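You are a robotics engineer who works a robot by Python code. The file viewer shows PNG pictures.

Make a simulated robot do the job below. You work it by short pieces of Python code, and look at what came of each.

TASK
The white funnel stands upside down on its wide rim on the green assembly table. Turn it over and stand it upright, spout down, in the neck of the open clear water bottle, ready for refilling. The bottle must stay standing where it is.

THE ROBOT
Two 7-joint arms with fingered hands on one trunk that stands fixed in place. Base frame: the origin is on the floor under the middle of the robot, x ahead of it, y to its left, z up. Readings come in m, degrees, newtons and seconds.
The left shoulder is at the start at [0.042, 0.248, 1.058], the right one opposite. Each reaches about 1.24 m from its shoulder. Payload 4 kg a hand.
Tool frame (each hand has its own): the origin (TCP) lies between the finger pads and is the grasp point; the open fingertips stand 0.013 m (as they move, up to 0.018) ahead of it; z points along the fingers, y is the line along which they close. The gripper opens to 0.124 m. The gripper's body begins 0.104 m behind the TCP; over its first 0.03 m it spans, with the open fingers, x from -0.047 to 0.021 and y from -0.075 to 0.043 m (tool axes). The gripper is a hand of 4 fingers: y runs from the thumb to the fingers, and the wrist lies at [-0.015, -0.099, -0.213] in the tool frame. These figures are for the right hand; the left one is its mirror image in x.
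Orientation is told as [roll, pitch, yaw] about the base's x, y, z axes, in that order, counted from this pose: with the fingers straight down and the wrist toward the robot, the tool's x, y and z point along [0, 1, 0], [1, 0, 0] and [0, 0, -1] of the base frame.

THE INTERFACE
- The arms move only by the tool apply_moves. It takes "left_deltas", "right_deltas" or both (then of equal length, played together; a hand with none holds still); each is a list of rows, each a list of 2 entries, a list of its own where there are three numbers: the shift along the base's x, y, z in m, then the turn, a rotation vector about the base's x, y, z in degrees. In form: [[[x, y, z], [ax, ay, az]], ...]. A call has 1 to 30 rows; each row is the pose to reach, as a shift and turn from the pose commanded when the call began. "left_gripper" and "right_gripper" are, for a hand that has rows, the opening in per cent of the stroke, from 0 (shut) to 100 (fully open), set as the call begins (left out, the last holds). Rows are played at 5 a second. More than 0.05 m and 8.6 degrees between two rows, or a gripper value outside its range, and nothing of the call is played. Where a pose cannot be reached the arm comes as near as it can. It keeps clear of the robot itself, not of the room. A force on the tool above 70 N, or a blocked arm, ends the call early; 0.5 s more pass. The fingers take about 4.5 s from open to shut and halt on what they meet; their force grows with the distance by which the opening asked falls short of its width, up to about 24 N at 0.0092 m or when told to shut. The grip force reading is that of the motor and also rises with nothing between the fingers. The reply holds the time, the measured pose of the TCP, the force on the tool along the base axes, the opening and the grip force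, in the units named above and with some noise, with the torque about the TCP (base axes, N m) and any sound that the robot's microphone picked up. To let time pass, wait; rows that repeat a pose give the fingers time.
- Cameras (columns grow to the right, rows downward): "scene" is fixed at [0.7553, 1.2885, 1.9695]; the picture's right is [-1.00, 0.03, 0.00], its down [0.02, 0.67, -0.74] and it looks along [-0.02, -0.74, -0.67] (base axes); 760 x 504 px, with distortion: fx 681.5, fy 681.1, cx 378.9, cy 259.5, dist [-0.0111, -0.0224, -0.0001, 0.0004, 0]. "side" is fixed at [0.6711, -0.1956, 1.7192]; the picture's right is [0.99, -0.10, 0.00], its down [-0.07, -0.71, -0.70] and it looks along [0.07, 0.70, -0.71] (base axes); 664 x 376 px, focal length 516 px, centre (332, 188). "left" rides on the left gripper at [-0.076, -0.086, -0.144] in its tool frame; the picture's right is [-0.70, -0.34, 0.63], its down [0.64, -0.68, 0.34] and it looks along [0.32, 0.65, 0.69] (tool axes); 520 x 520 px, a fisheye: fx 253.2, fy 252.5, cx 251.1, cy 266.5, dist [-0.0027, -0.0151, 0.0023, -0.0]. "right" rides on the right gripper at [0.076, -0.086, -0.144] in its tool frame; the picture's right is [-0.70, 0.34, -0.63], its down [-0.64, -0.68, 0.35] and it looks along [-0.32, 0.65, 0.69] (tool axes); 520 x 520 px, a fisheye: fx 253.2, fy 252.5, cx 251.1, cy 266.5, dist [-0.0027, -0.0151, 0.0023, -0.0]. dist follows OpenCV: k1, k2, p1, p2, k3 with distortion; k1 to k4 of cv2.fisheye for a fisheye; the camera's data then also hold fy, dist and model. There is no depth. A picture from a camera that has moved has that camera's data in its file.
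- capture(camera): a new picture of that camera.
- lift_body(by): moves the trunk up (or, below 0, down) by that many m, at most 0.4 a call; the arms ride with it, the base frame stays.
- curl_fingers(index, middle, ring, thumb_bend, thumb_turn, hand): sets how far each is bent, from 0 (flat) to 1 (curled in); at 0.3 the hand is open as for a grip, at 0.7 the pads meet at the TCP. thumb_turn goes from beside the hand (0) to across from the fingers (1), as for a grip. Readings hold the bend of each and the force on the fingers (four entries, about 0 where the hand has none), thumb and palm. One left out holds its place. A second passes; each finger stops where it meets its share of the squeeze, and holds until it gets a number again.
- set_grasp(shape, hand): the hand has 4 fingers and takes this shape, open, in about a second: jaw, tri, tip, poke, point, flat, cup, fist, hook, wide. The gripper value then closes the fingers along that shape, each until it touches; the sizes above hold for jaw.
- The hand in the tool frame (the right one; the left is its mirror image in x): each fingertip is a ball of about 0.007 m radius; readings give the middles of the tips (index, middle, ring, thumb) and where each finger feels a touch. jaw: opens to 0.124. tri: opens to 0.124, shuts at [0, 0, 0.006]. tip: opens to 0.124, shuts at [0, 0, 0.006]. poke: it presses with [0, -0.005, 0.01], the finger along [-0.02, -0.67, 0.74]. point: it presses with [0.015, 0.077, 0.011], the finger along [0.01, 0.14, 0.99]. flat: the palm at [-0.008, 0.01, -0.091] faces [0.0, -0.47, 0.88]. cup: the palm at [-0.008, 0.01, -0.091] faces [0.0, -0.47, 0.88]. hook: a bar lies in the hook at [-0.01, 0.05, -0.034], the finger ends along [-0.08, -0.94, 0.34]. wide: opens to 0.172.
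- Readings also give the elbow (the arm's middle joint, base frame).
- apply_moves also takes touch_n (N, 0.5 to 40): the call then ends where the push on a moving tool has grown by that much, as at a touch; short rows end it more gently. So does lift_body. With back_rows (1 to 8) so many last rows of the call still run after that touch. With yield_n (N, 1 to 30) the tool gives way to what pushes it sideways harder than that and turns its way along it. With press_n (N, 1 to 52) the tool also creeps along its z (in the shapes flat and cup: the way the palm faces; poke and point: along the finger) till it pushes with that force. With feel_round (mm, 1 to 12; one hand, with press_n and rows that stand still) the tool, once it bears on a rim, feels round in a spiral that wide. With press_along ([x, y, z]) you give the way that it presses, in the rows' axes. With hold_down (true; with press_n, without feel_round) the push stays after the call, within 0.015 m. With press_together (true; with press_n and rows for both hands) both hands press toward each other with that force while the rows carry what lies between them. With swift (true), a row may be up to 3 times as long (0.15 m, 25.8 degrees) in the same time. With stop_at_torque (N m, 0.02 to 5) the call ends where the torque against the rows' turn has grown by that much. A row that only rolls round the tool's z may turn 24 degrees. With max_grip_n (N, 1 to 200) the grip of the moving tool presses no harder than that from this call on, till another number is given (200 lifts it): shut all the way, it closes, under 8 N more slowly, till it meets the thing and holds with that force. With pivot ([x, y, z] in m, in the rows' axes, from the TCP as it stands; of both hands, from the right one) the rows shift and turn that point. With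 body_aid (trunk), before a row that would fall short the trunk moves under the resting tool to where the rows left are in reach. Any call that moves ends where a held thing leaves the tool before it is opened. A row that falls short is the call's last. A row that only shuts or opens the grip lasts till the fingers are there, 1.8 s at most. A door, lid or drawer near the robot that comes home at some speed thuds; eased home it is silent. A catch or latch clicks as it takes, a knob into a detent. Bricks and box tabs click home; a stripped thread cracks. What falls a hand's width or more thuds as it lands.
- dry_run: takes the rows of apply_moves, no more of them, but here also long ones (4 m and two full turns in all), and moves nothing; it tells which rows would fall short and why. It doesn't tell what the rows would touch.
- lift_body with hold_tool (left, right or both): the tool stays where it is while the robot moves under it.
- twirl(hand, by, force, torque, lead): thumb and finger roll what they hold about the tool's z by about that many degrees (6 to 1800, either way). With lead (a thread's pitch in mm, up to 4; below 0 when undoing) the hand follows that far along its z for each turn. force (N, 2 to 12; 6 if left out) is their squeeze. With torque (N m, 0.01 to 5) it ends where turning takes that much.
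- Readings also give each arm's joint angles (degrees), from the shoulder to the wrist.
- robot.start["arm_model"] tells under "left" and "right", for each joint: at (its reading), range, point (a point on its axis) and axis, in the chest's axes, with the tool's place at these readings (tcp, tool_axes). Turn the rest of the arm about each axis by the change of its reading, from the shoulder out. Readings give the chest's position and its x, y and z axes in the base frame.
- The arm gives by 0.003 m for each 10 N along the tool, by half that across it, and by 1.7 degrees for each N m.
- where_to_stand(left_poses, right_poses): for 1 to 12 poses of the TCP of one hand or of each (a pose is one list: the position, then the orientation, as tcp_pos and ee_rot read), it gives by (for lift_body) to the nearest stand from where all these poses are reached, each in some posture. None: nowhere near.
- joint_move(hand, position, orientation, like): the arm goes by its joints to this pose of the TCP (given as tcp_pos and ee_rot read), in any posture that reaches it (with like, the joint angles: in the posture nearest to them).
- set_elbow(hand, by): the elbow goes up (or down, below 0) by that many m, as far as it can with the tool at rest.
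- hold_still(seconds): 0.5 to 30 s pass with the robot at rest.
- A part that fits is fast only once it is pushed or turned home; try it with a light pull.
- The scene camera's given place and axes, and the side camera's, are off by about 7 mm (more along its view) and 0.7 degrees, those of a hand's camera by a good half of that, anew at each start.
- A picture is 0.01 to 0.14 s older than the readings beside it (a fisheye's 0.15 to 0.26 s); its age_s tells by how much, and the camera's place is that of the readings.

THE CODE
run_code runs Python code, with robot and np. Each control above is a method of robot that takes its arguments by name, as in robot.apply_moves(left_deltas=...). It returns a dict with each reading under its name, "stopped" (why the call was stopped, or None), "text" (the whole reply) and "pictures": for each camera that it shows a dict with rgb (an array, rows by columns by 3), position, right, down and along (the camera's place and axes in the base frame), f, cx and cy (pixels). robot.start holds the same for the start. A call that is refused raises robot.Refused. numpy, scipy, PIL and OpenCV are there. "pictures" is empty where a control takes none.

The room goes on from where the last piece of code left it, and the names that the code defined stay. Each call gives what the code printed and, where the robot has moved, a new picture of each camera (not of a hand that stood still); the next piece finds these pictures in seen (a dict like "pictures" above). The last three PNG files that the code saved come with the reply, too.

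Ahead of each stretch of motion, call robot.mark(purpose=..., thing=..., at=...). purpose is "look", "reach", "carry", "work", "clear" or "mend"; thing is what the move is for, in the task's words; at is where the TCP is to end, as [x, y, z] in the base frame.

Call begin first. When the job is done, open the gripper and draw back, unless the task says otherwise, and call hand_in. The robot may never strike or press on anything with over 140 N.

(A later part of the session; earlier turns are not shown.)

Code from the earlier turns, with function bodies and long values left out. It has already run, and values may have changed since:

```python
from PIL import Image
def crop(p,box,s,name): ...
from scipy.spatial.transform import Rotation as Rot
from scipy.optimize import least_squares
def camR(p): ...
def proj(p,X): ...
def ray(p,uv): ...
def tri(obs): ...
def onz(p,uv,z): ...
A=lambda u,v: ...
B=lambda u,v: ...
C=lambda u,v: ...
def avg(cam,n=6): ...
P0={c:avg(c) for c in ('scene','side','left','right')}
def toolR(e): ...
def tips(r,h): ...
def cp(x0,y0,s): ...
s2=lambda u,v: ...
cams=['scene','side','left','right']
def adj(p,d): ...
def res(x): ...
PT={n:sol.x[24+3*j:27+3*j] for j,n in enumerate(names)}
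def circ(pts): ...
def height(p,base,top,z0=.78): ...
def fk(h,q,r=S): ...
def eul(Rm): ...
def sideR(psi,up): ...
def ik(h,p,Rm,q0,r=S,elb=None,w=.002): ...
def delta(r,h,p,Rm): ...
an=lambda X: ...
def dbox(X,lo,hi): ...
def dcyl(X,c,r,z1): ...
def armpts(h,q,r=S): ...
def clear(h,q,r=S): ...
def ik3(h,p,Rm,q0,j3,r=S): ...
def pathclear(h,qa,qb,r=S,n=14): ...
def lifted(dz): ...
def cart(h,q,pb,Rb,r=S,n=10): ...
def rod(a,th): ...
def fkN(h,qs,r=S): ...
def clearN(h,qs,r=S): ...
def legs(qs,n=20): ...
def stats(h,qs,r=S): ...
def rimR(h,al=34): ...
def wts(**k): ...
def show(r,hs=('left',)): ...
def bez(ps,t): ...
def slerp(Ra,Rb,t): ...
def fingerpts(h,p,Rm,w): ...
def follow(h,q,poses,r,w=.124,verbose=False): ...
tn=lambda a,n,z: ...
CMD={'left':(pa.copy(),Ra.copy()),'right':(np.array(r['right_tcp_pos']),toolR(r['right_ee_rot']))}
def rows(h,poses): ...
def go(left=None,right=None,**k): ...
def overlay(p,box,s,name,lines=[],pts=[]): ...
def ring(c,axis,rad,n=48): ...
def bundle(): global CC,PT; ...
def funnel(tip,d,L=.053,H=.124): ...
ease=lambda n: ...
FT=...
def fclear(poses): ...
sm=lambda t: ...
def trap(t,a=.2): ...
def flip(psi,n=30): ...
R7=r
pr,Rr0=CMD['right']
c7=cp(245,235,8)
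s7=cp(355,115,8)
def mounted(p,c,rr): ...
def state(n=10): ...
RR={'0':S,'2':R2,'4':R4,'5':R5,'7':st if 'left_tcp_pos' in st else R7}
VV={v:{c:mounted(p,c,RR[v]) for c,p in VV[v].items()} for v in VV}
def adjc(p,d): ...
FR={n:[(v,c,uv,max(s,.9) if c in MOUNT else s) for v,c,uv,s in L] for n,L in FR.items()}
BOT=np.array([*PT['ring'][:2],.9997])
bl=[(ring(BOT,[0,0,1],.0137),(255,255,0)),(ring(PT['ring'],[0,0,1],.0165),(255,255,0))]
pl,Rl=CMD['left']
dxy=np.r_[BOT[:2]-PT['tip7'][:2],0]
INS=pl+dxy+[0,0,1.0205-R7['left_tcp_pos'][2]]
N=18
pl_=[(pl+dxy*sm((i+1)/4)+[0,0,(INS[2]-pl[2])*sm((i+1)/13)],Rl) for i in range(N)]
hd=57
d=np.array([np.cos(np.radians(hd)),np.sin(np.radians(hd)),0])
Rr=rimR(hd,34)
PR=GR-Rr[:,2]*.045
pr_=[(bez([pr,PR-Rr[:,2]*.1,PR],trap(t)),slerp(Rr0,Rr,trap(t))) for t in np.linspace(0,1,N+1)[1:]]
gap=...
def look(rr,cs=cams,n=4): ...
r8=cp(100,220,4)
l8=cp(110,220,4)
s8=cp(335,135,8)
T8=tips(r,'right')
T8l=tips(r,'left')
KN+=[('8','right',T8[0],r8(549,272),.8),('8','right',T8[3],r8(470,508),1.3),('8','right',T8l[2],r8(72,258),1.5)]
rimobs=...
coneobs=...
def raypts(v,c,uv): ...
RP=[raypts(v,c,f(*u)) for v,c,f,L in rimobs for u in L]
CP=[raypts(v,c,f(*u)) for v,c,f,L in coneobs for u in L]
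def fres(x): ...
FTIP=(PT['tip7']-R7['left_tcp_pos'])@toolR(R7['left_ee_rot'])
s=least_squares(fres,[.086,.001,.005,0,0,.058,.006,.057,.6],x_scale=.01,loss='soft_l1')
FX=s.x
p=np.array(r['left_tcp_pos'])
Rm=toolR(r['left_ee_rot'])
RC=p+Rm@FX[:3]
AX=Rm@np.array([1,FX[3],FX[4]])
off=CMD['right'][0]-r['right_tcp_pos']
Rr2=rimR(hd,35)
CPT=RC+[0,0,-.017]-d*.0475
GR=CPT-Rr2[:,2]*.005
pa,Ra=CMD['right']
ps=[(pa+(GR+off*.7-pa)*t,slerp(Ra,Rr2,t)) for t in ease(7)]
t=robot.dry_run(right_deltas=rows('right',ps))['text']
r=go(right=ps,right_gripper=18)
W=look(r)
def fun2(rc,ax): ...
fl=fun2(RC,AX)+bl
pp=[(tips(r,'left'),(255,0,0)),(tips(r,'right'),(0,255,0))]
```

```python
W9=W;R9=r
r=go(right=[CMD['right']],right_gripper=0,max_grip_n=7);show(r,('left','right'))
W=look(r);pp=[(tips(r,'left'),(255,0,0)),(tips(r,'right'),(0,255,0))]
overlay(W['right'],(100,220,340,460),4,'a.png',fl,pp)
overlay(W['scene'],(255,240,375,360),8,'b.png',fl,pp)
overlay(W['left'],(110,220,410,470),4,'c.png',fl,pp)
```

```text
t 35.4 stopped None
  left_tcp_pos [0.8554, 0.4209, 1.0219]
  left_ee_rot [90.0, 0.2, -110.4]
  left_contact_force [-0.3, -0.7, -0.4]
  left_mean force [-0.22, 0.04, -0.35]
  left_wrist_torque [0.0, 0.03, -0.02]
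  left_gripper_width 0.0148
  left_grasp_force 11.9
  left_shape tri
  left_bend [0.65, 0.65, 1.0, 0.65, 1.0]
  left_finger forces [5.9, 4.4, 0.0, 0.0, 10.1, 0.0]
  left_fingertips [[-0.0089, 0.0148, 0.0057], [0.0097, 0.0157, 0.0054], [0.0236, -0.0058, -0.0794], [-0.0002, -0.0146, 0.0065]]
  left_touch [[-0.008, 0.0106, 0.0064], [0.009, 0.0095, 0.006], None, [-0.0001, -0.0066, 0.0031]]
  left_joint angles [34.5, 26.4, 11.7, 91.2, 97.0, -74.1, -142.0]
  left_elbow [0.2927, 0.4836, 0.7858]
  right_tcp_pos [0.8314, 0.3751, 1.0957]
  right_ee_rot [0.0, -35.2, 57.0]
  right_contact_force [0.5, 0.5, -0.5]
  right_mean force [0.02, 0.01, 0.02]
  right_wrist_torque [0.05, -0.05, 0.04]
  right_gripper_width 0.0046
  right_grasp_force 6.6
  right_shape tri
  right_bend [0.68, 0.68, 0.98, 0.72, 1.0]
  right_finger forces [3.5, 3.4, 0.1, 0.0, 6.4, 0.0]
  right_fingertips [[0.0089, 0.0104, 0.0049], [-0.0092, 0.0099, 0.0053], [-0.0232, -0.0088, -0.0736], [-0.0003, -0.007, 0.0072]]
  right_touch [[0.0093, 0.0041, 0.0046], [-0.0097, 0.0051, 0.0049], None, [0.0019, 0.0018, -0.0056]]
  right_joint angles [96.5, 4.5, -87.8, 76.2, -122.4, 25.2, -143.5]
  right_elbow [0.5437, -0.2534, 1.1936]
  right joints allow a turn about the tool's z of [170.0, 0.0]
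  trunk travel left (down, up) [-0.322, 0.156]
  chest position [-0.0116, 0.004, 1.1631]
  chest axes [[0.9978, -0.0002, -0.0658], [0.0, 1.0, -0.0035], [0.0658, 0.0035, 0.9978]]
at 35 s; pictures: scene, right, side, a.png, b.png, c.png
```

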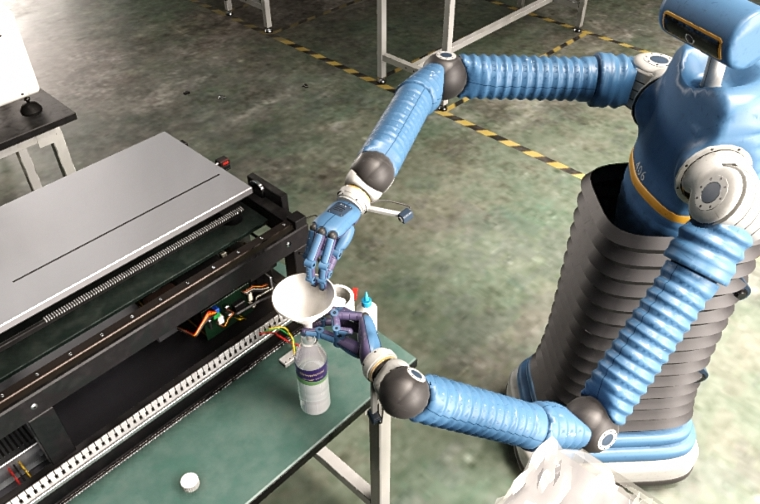

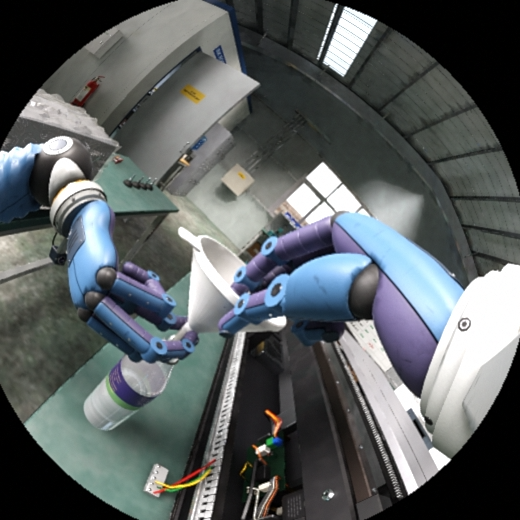

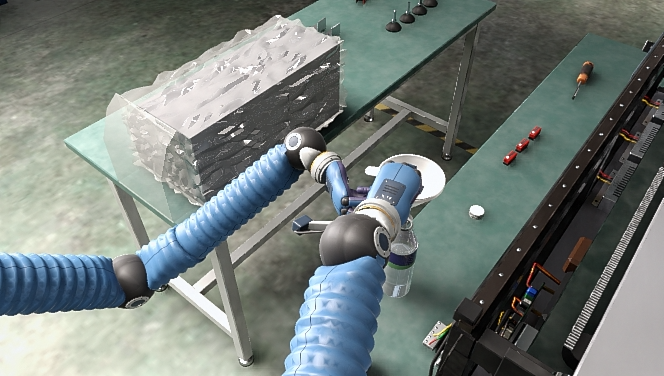

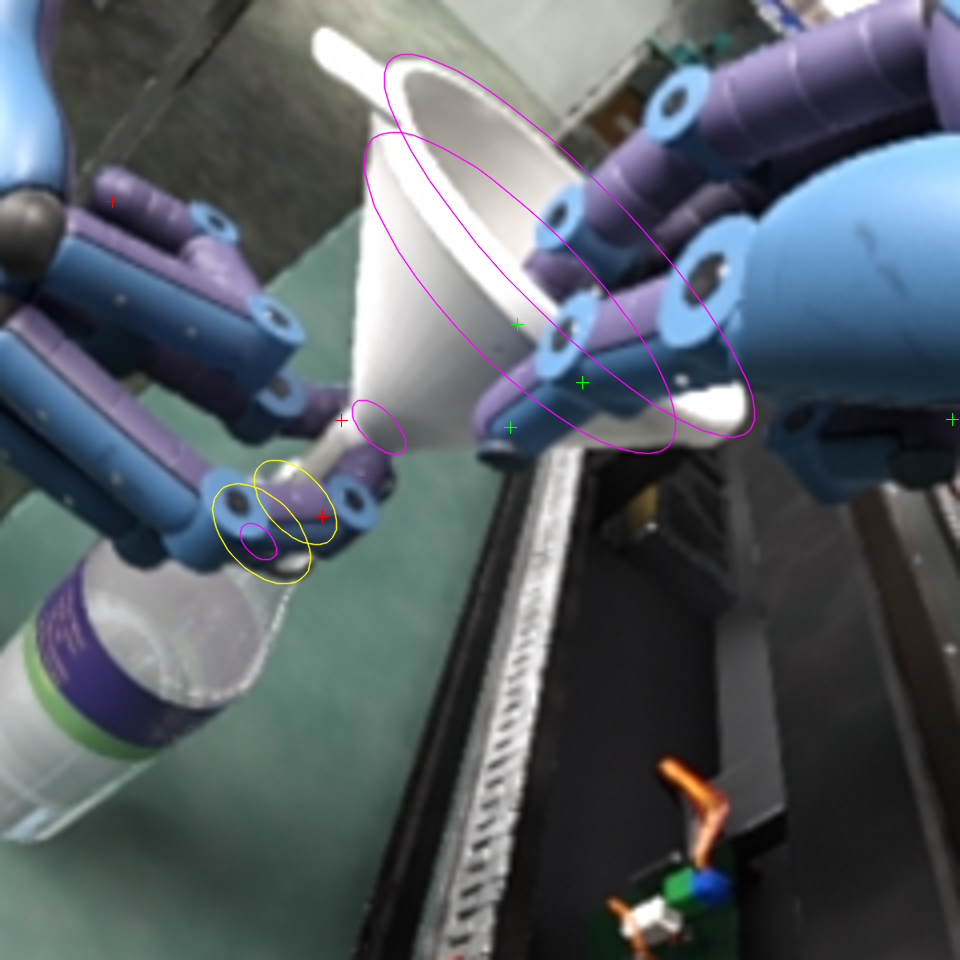

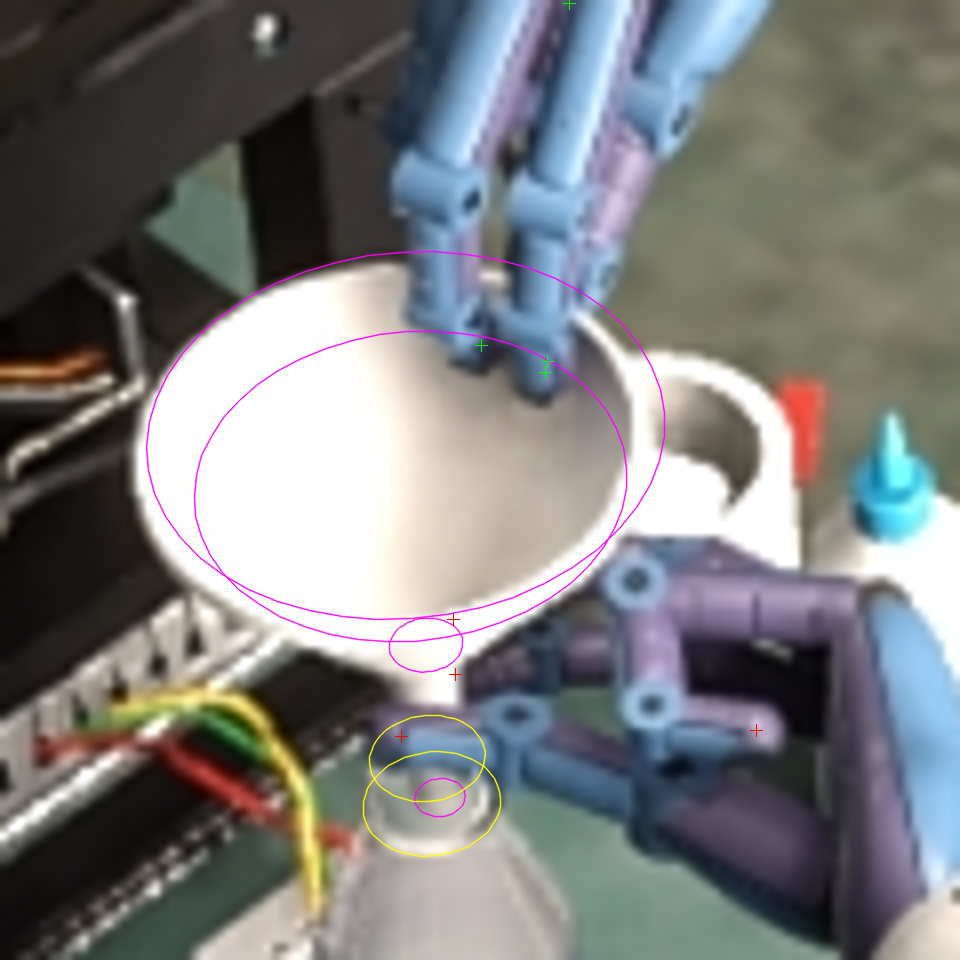

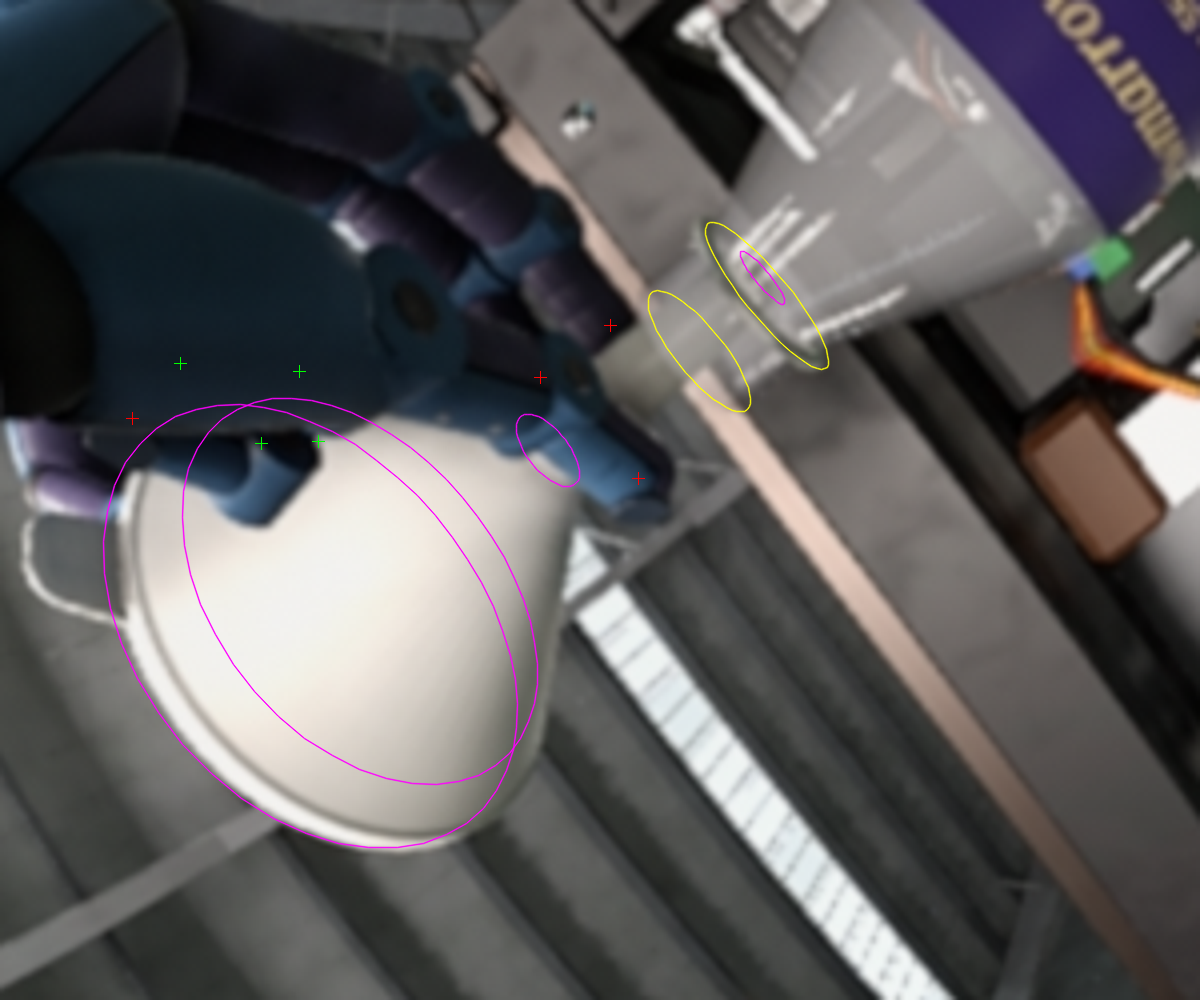

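```python
W10=W;R10=r
pl,Rl=CMD['left'];end=pl+np.array([-.10,.012,0])
ps=[(pl,Rl)]*3+[(bez([pl,pl-Rl[:,2]*.04,end],t),Rl) for t in ease(7)]
m,qs=follow('left',np.array(r['left_joint angles']),ps,r,w=.04);print(m,qs[-1])
t=robot.dry_run(left_deltas=rows('left',ps))['text'];assert 'every row is in reach' in t and min(m['t2'],m['box'])>.03,t
robot.mark(purpose='clear',thing='spout of the white funnel',at=end.tolist())
r=go(left=ps,left_gripper=45);show(r,('left','right'))
W=look(r);pp=[(tips(r,'left'),(255,0,0)),(tips(r,'right'),(0,255,0))]
overlay(W['right'],(100,220,340,460),4,'a.png',fl,pp)
overlay(W['scene'],(255,240,375,360),8,'b.png',fl,pp)
overlay(W['left'],(220,280,400,460),6,'c.png',fl,pp)
```

```text
{'t1': 0.172, 't2': 0.042, 'box': 0.046, 'flap': 0.032, 'mach': 0.208, 'bottle': 0.044, 'glue': 0.139, 'f_bottle': 0.005, 'f_glue': 0.103, 'f_mach': 0.139, 'f_t1': 0.213} [  24.0583   27.7657   18.6704  103.5253   99.8536  -74.7584 -137.4732]
t 39.0 stopped None
  left_tcp_pos [0.7562, 0.4336, 1.023]
  left_ee_rot [89.9, 0.2, -110.2]
  left_contact_force [0.4, 0.2, 0.5]
  left_wrist_torque [-0.01, -0.02, 0.01]
  left_gripper_width 0.0561
  left_grasp_force 0.0
  left_shape tri
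  left_bend [0.52, 0.52, 0.95, 0.52, 1.0]
  left_finger forces [0.0, 0.0, 0.0, 0.1, 0.0, 0.0]
  left_fingertips [[-0.0087, 0.0353, 0.0048], [0.0093, 0.035, 0.005], [0.0238, -0.0097, -0.0672], [0.0003, -0.036, 0.0066]]
  left_joint angles [24.2, 28.1, 18.5, 104.4, 99.8, -74.7, -136.8]
  left_elbow [0.211, 0.5034, 0.7538]
  left joints allow a turn about the tool's z of [220.0, -110.0]
  right_tcp_pos [0.8323, 0.3739, 1.0952]
  right_ee_rot [0.1, -35.2, 57.1]
  right_contact_force [0.3, 0.4, 0.0]
  right_wrist_torque [0.04, -0.01, -0.01]
  right_gripper_width 0.0026
  right_grasp_force 6.9
  right_shape tri
  right_bend [0.68, 0.69, 1.0, 0.71, 1.0]
  right_finger forces [3.3, 2.8, 0.0, 0.0, 5.8, 0.0]
  right_fingertips [[0.0086, 0.0088, 0.005], [-0.0098, 0.0086, 0.0052], [-0.0248, -0.0071, -0.0805], [0.0006, -0.0062, 0.0065]]
  right_touch [[0.0097, 0.0035, 0.0035], [-0.0091, 0.0045, 0.0041], None, [0.0017, 0.0032, -0.0057]]
  right_joint angles [96.5, 4.6, -87.8, 76.3, -122.3, 25.2, -143.5]
  right_elbow [0.5437, -0.2534, 1.1936]
  trunk travel left (down, up) [-0.322, 0.156]
  chest position [-0.0122, 0.0042, 1.1631]
  chest axes [[0.9979, -0.0003, -0.0652], [0.0001, 1.0, -0.0036], [0.0652, 0.0036, 0.9979]]
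at 39 s; pictures: scene, left, side, a.png, b.png, c.png
```

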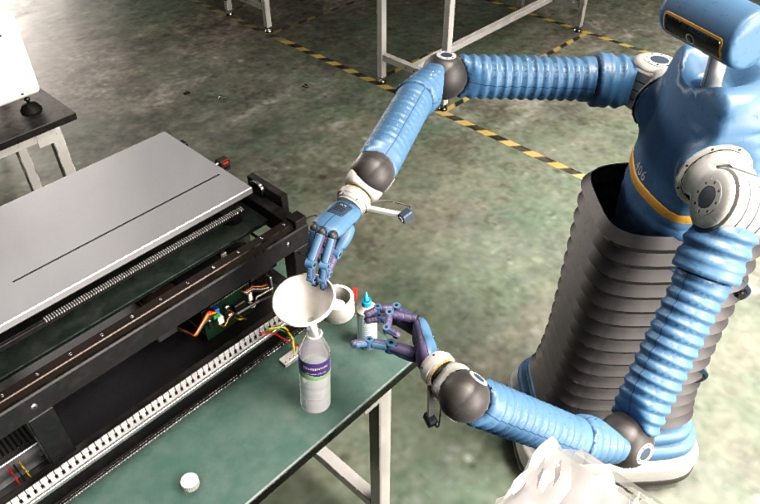

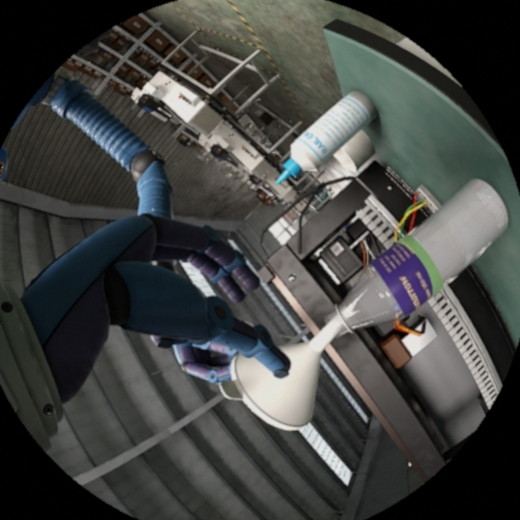

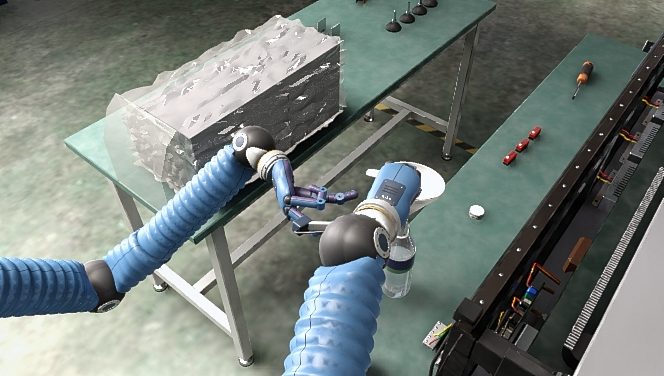

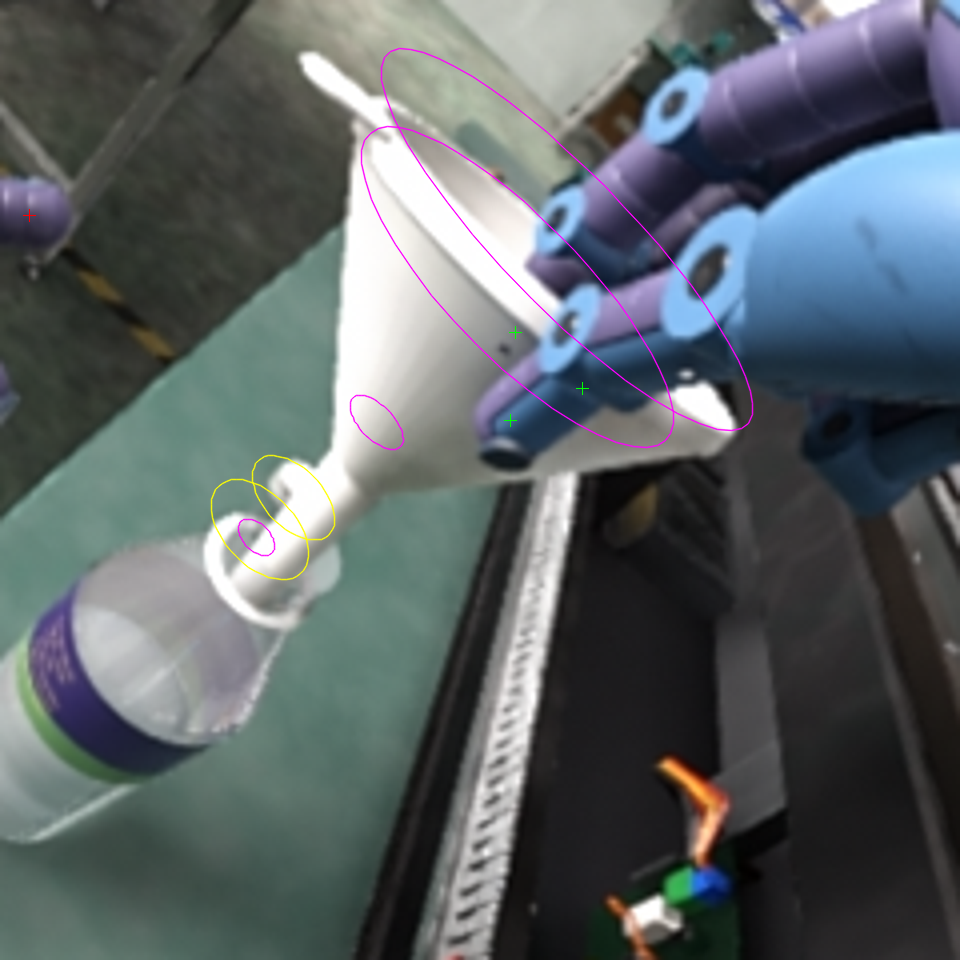

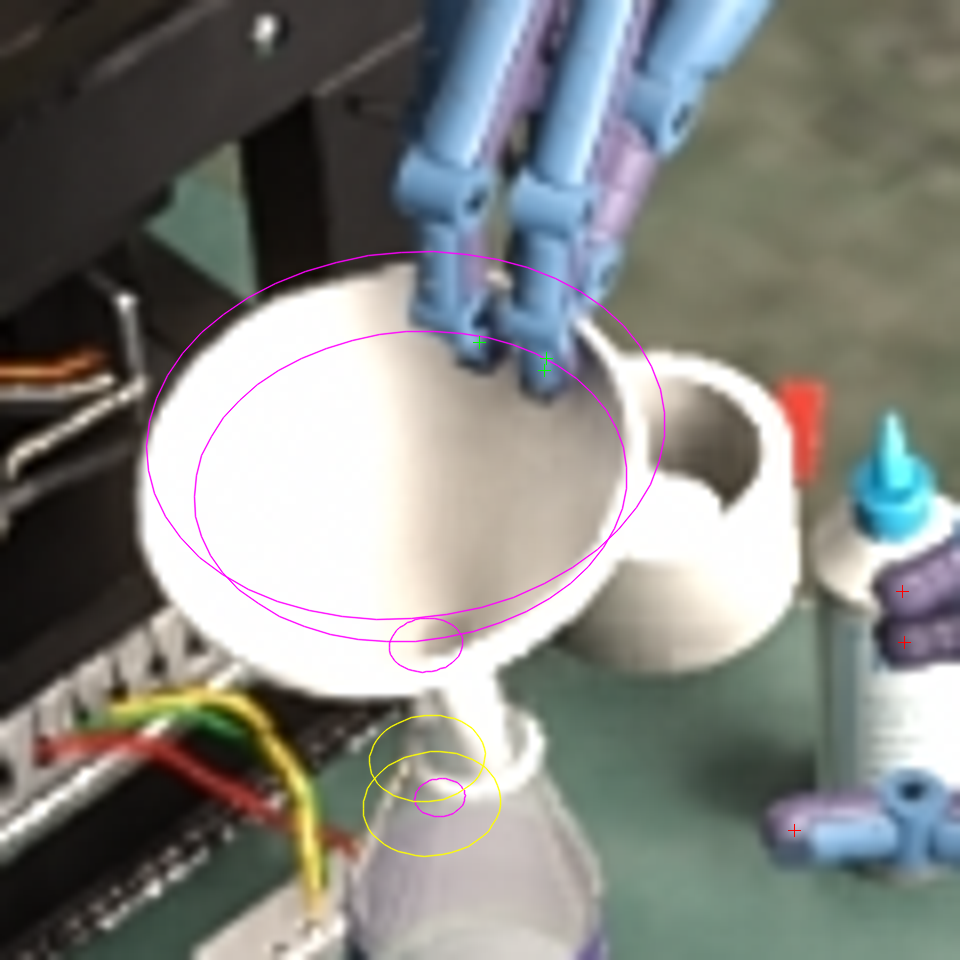

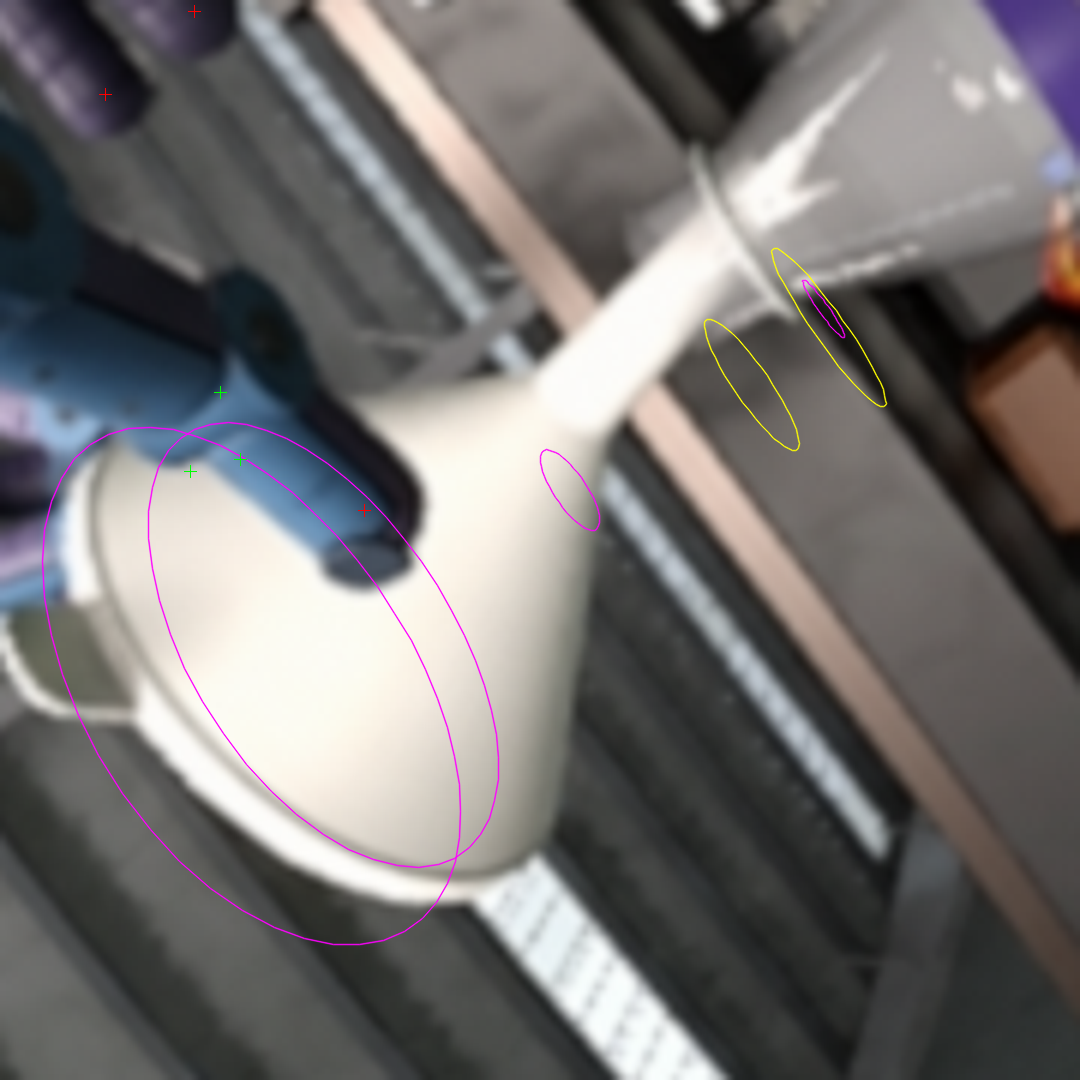

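```python
W11=W;R11=r
ra=cp(100,220,4);sc=cp(255,240,8);lc=cp(220,280,6)
print('ring',tri([(W['right'],ra(260,570)),(W['left'],lc(742,235)),(W['scene'],sc(477,750))]),PT['ring'])
def rp(cam,uv,ctr):
    o,dd=ray(cam,uv);s0=(ctr-o)@dd;return o+np.outer(s0+np.linspace(-.1,.1,601),dd)
def fitfun(rim,cone,axis,c0):
    RP=[rp(c,u,c0) for c,u in rim];CP=[rp(c,u,c0) for c,u in cone]
    def f(x):
        c=x[:3];a=np.array([x[3],x[4],1]);a/=np.linalg.norm(a);o=[]
        def rz(X): h=(X-c)@a;return np.linalg.norm(X-c-np.outer(h,a),axis=1),h
        for X in RP:
            rr,h=rz(X);dx=rr-(FX[5]-.0015);dz=np.abs(h+FX[6]/2)-(FX[6]/2-.0015)
            o.append((np.hypot(np.maximum(dx,0),np.maximum(dz,0))+np.minimum(np.maximum(dx,dz),0)-.0015).min())
        for X in CP:
            rr,h=rz(X);o.append(np.where(h<.005,(rr-(FX[7]+h*np.tan(FX[8])))*np.cos(FX[8]),1).min())
        for cam,u in axis:
            oo,dd=ray(cam,u);n=np.cross(dd,a);o.append((oo-c)@n/np.linalg.norm(n))
        return np.array(o)*1000
    s=least_squares(f,[*c0,0,0],x_scale=.01,loss='soft_l1');a=np.array([s.x[3],s.x[4],1]);a/=np.linalg.norm(a)
    print('res',s.fun.round(1));print('rim',s.x[:3],'axis',a,'tilt',np.degrees(np.arccos(a[2])),'dir',np.degrees(np.arctan2(a[1],a[0])),'tip',s.x[:3]-a*.126);return s.x[:3],a
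O=lambda c,f,L:[(W[c],f(*u)) for u in L]
RC1,AX1=fitfun(O('scene',sc,[(370,268),(250,310),(160,410),(137,510),(180,620),(300,690),(400,697),(540,645)])+O('left',lc,[(62,520),(180,778),(300,865),(430,904),(530,865)])+O('right',ra,[(440,138),(510,190),(735,428)]),
 O('right',ra,[(350,200),(341,300),(333,420),(400,490),(470,484),(600,470),(680,460)])+O('left',lc,[(400,390),(500,380),(595,500),(578,650),(560,790)]),
 O('left',lc,[(595,385),(670,295)])+O('right',ra,[(335,500),(255,575)]),RC)
W=look(r)
im=np.hstack([np.array(Image.fromarray(x['rgb'].astype(np.uint8)).crop((288,320,342,422)).resize((378,714),Image.BICUBIC)) for x in(P0['scene'],W11['scene'],W['scene'])]);Image.fromarray(im).save('a.png')
im=np.hstack([np.array(Image.fromarray(x['rgb'].astype(np.uint8)).crop((372,205,426,307)).resize((378,714),Image.BICUBIC)) for x in(P0['side'],W11['side'],W['side'])]);Image.fromarray(im).save('b.png')
im=np.hstack([np.array(Image.fromarray(x['rgb'].astype(np.uint8)).crop((75,330,195,440)).resize((480,440),Image.BICUBIC)) for x in(W10['right'],W11['right'],W['right'])]);Image.fromarray(im).save('c.png')
```

```text
ring (array([0.8522, 0.4026, 0.9863]), [array([-1.6,  0.3]), array([1.3, 1.3]), array([-0. , -1.1])]) [0.8626 0.4195 0.9834]
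res [-1.5  0.3  0.5  0.7  1.1  1.4  2.1  2.3  1.1  0.4 -0.1 -0.2 -0.8 -0.9  1.  -0.5 -0.5 -0.4 -0.4 -1.  -0.6  0.2  0.7  1.7  0.4 -0.7 -0.8 -0.7 -0.7 -0.   1.1
 -0.4]
rim [0.8638 0.4183 1.0996] axis [0.1239 0.1698 0.9777] tilt 12.134416493090688 dir 53.88178564969488 tip [0.8482 0.3969 0.9764]
at 39 s; pictures: a.png, b.png, c.png
```

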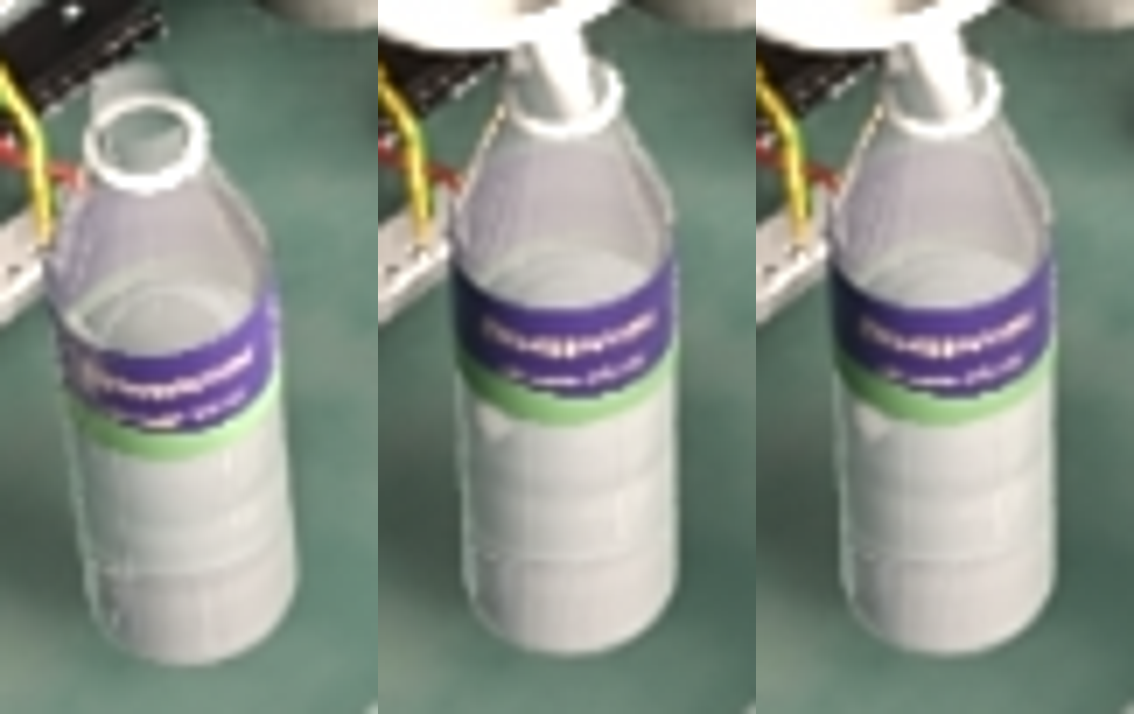

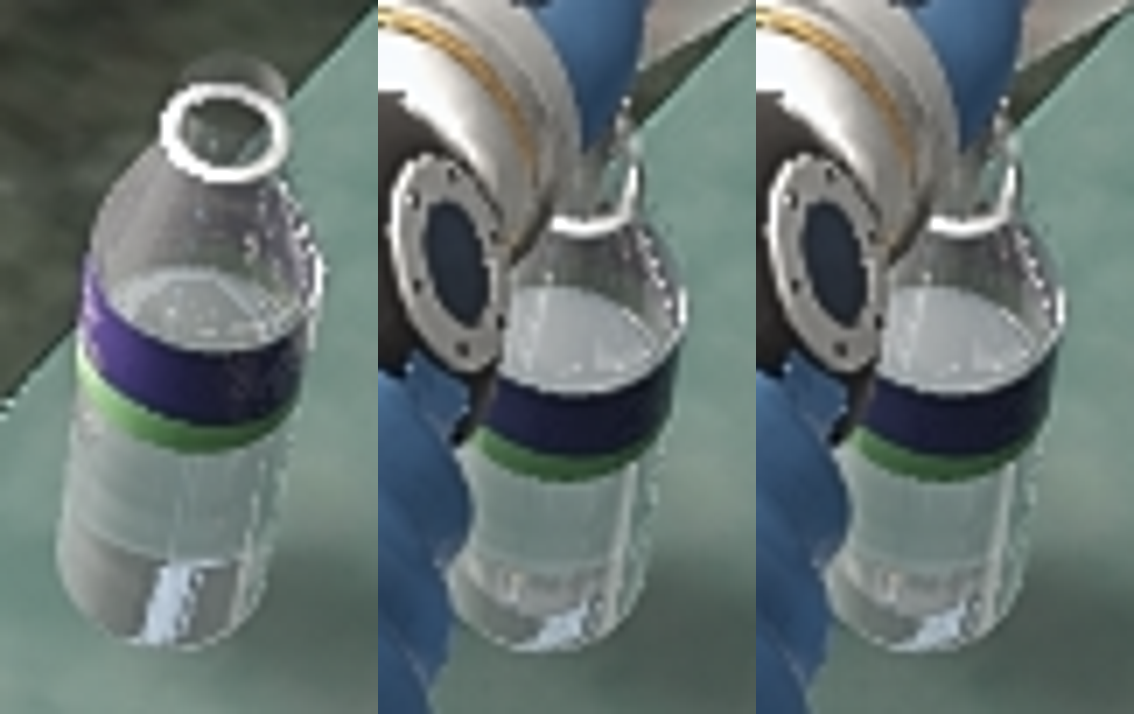

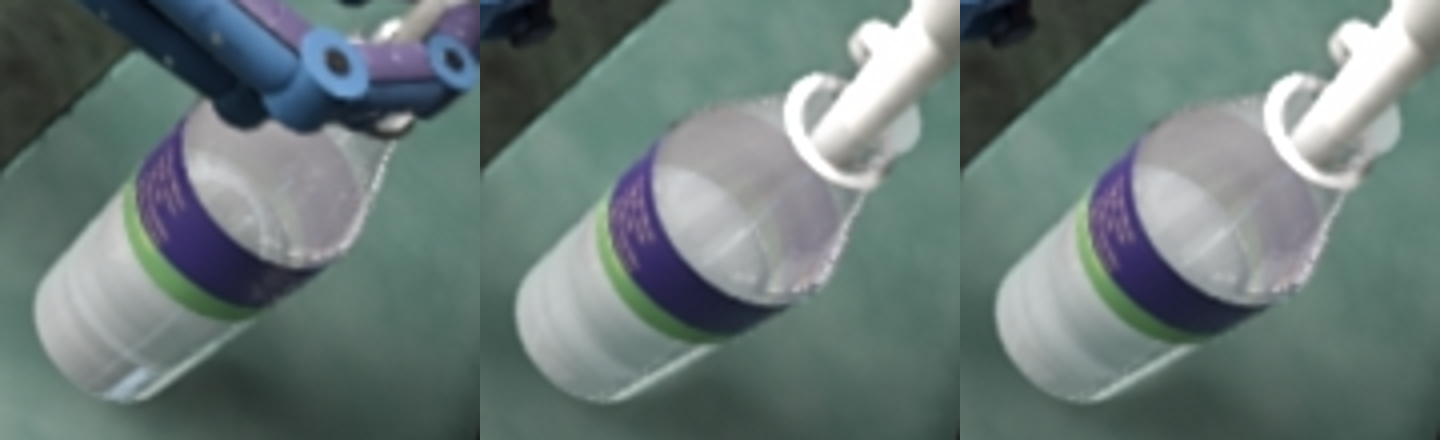

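```python
def align(rc,ax,tip_target,ts,yaw=0):
    p0,Rc=CMD['right'];tip=rc-ax*.126
    rv=np.cross(ax,[0,0,1]);rv=rv/max(np.linalg.norm(rv),1e-9)*np.arccos(np.clip(ax[2],-1,1));out=[]
    for t in ts:
        Rt=Rot.from_euler('z',yaw*t,degrees=True).as_matrix()@Rot.from_rotvec(rv*t).as_matrix()
        out.append((tip+(np.array(tip_target)-tip)*t+Rt@(p0-tip),Rt@Rc))
    return out
for yaw in(0,-4):
    ps=align(RC1,AX1,[*BOT[:2],.962],ease(12),yaw);ex=ps+[(ps[-1][0]-[0,0,z],ps[-1][1]) for z in(.01,.02)]
    m,qs=follow('right',np.array(r['right_joint angles']),ex,r,w=.003);print(m);print(np.array(qs)[[2,5,8,11,13]].round(),ps[-1][0])
    print(robot.dry_run(right_deltas=rows('right',ex))['text'][:200])
```

```text
{'t1': 0.285, 't2': 0.481, 'box': 0.431, 'flap': 0.455, 'mach': 0.081, 'bottle': 0.108, 'glue': 0.128, 'f_bottle': 0.046, 'f_glue': 0.144, 'f_mach': 0.12, 'f_t1': 0.251}
[[  95.    4.  -87.   75. -125.   24. -143.]
 [  90.    5.  -83.   77. -135.   23. -139.]
 [  85.    5.  -79.   78. -144.   22. -138.]
 [  83.    5.  -77.   78. -147.   21. -137.]
 [  81.    5.  -77.   78. -148.   21. -137.]] [0.8334 0.3788 1.0722]
every row is in reach
right fingertips at the last pose, as now bent (base frame): [[0.829, 0.391, 1.057], [0.844, 0.381, 1.057], [0.818, 0.311, 1.103], [0.832, 0.378, 1.045]]
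{'t1': 0.285, 't2': 0.468, 'box': 0.415, 'flap': 0.439, 'mach': 0.096, 'bottle': 0.108, 'glue': 0.13, 'f_bottle': 0.046, 'f_glue': 0.144, 'f_mach': 0.123, 'f_t1': 0.251}
[[  95.    4.  -87.   76. -127.   25. -142.]
 [  89.    4.  -82.   78. -139.   26. -136.]
 [  83.    4.  -77.   79. -151.   26. -133.]
 [  81.    4.  -75.   80. -155.   27. -132.]
 [  79.    4.  -74.   80. -157.   26. -132.]] [0.8306 0.381  1.0722]
every row is in reach
right fingertips at the last pose, as now bent (base frame): [[0.828, 0.393, 1.057], [0.842, 0.382, 1.057], [0.81, 0.314, 1.103], [0.829, 0.38, 1.045]]
at 39 s; pictures: scene, side
```

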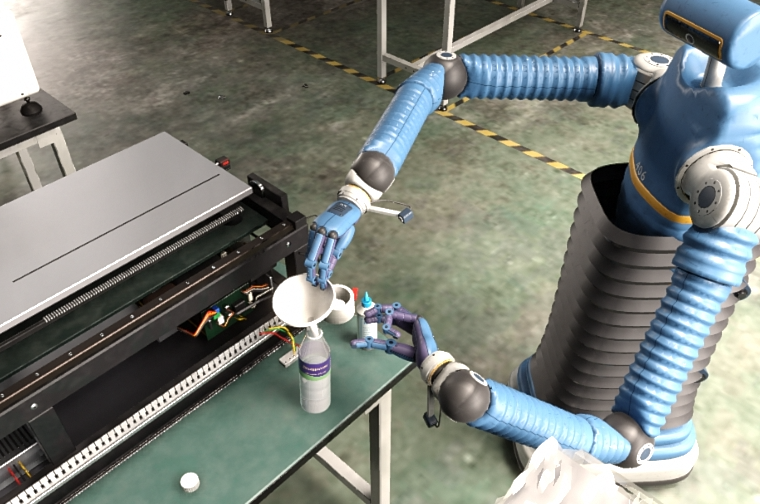

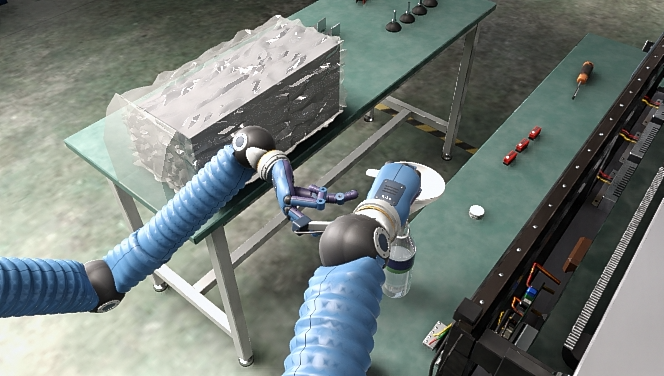

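```python
ps=align(RC1,AX1,[*BOT[:2],.962],ease(13),0)
robot.mark(purpose='mend',thing='white funnel',at=ps[-1][0].tolist())
r=go(right=ps);show(r,('right',))
W=look(r);pp=[(tips(r,'right'),(0,255,0))];fl=fun2(np.array([*BOT[:2],1.088]),np.array([0,0,1.]))+bl
overlay(W['right'],(100,220,340,460),4,'a.png',fl,pp)
overlay(W['scene'],(255,240,375,360),8,'b.png',fl,pp)
overlay(W['left'],(220,280,400,460),6,'c.png',fl,pp)
```

```text
t 41.9 stopped None
  right_tcp_pos [0.8309, 0.3771, 1.0754]
  right_ee_rot [-0.7, -47.0, 57.5]
  right_contact_force [-0.1, 0.0, 0.4]
  right_wrist_torque [0.03, 0.0, -0.01]
  right_gripper_width 0.0023
  right_grasp_force 6.9
  right_shape tri
  right_bend [0.68, 0.69, 1.0, 0.71, 1.0]
  right_finger forces [3.1, 2.9, 0.0, 0.0, 5.9, 0.0]
  right_fingertips [[0.0086, 0.0088, 0.005], [-0.0098, 0.0086, 0.0052], [-0.0248, -0.0071, -0.0805], [0.0006, -0.0062, 0.0065]]
  right_touch [[0.0095, 0.004, 0.0036], [-0.0086, 0.0043, 0.0032], None, [0.0014, 0.0013, -0.0011]]
  right_joint angles [83.2, 5.5, -76.9, 80.0, -147.5, 21.8, -136.1]
  right_elbow [0.535, -0.2635, 1.0761]
  right joints allow a turn about the tool's z of [20.0, -120.0]
  trunk travel left (down, up) [-0.322, 0.156]
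  chest position [-0.0122, 0.0041, 1.1631]
  chest axes [[0.9979, -0.0002, -0.0652], [0.0, 1.0, -0.0035], [0.0652, 0.0035, 0.9979]]
at 42 s; pictures: scene, right, side, a.png, b.png, c.png
```

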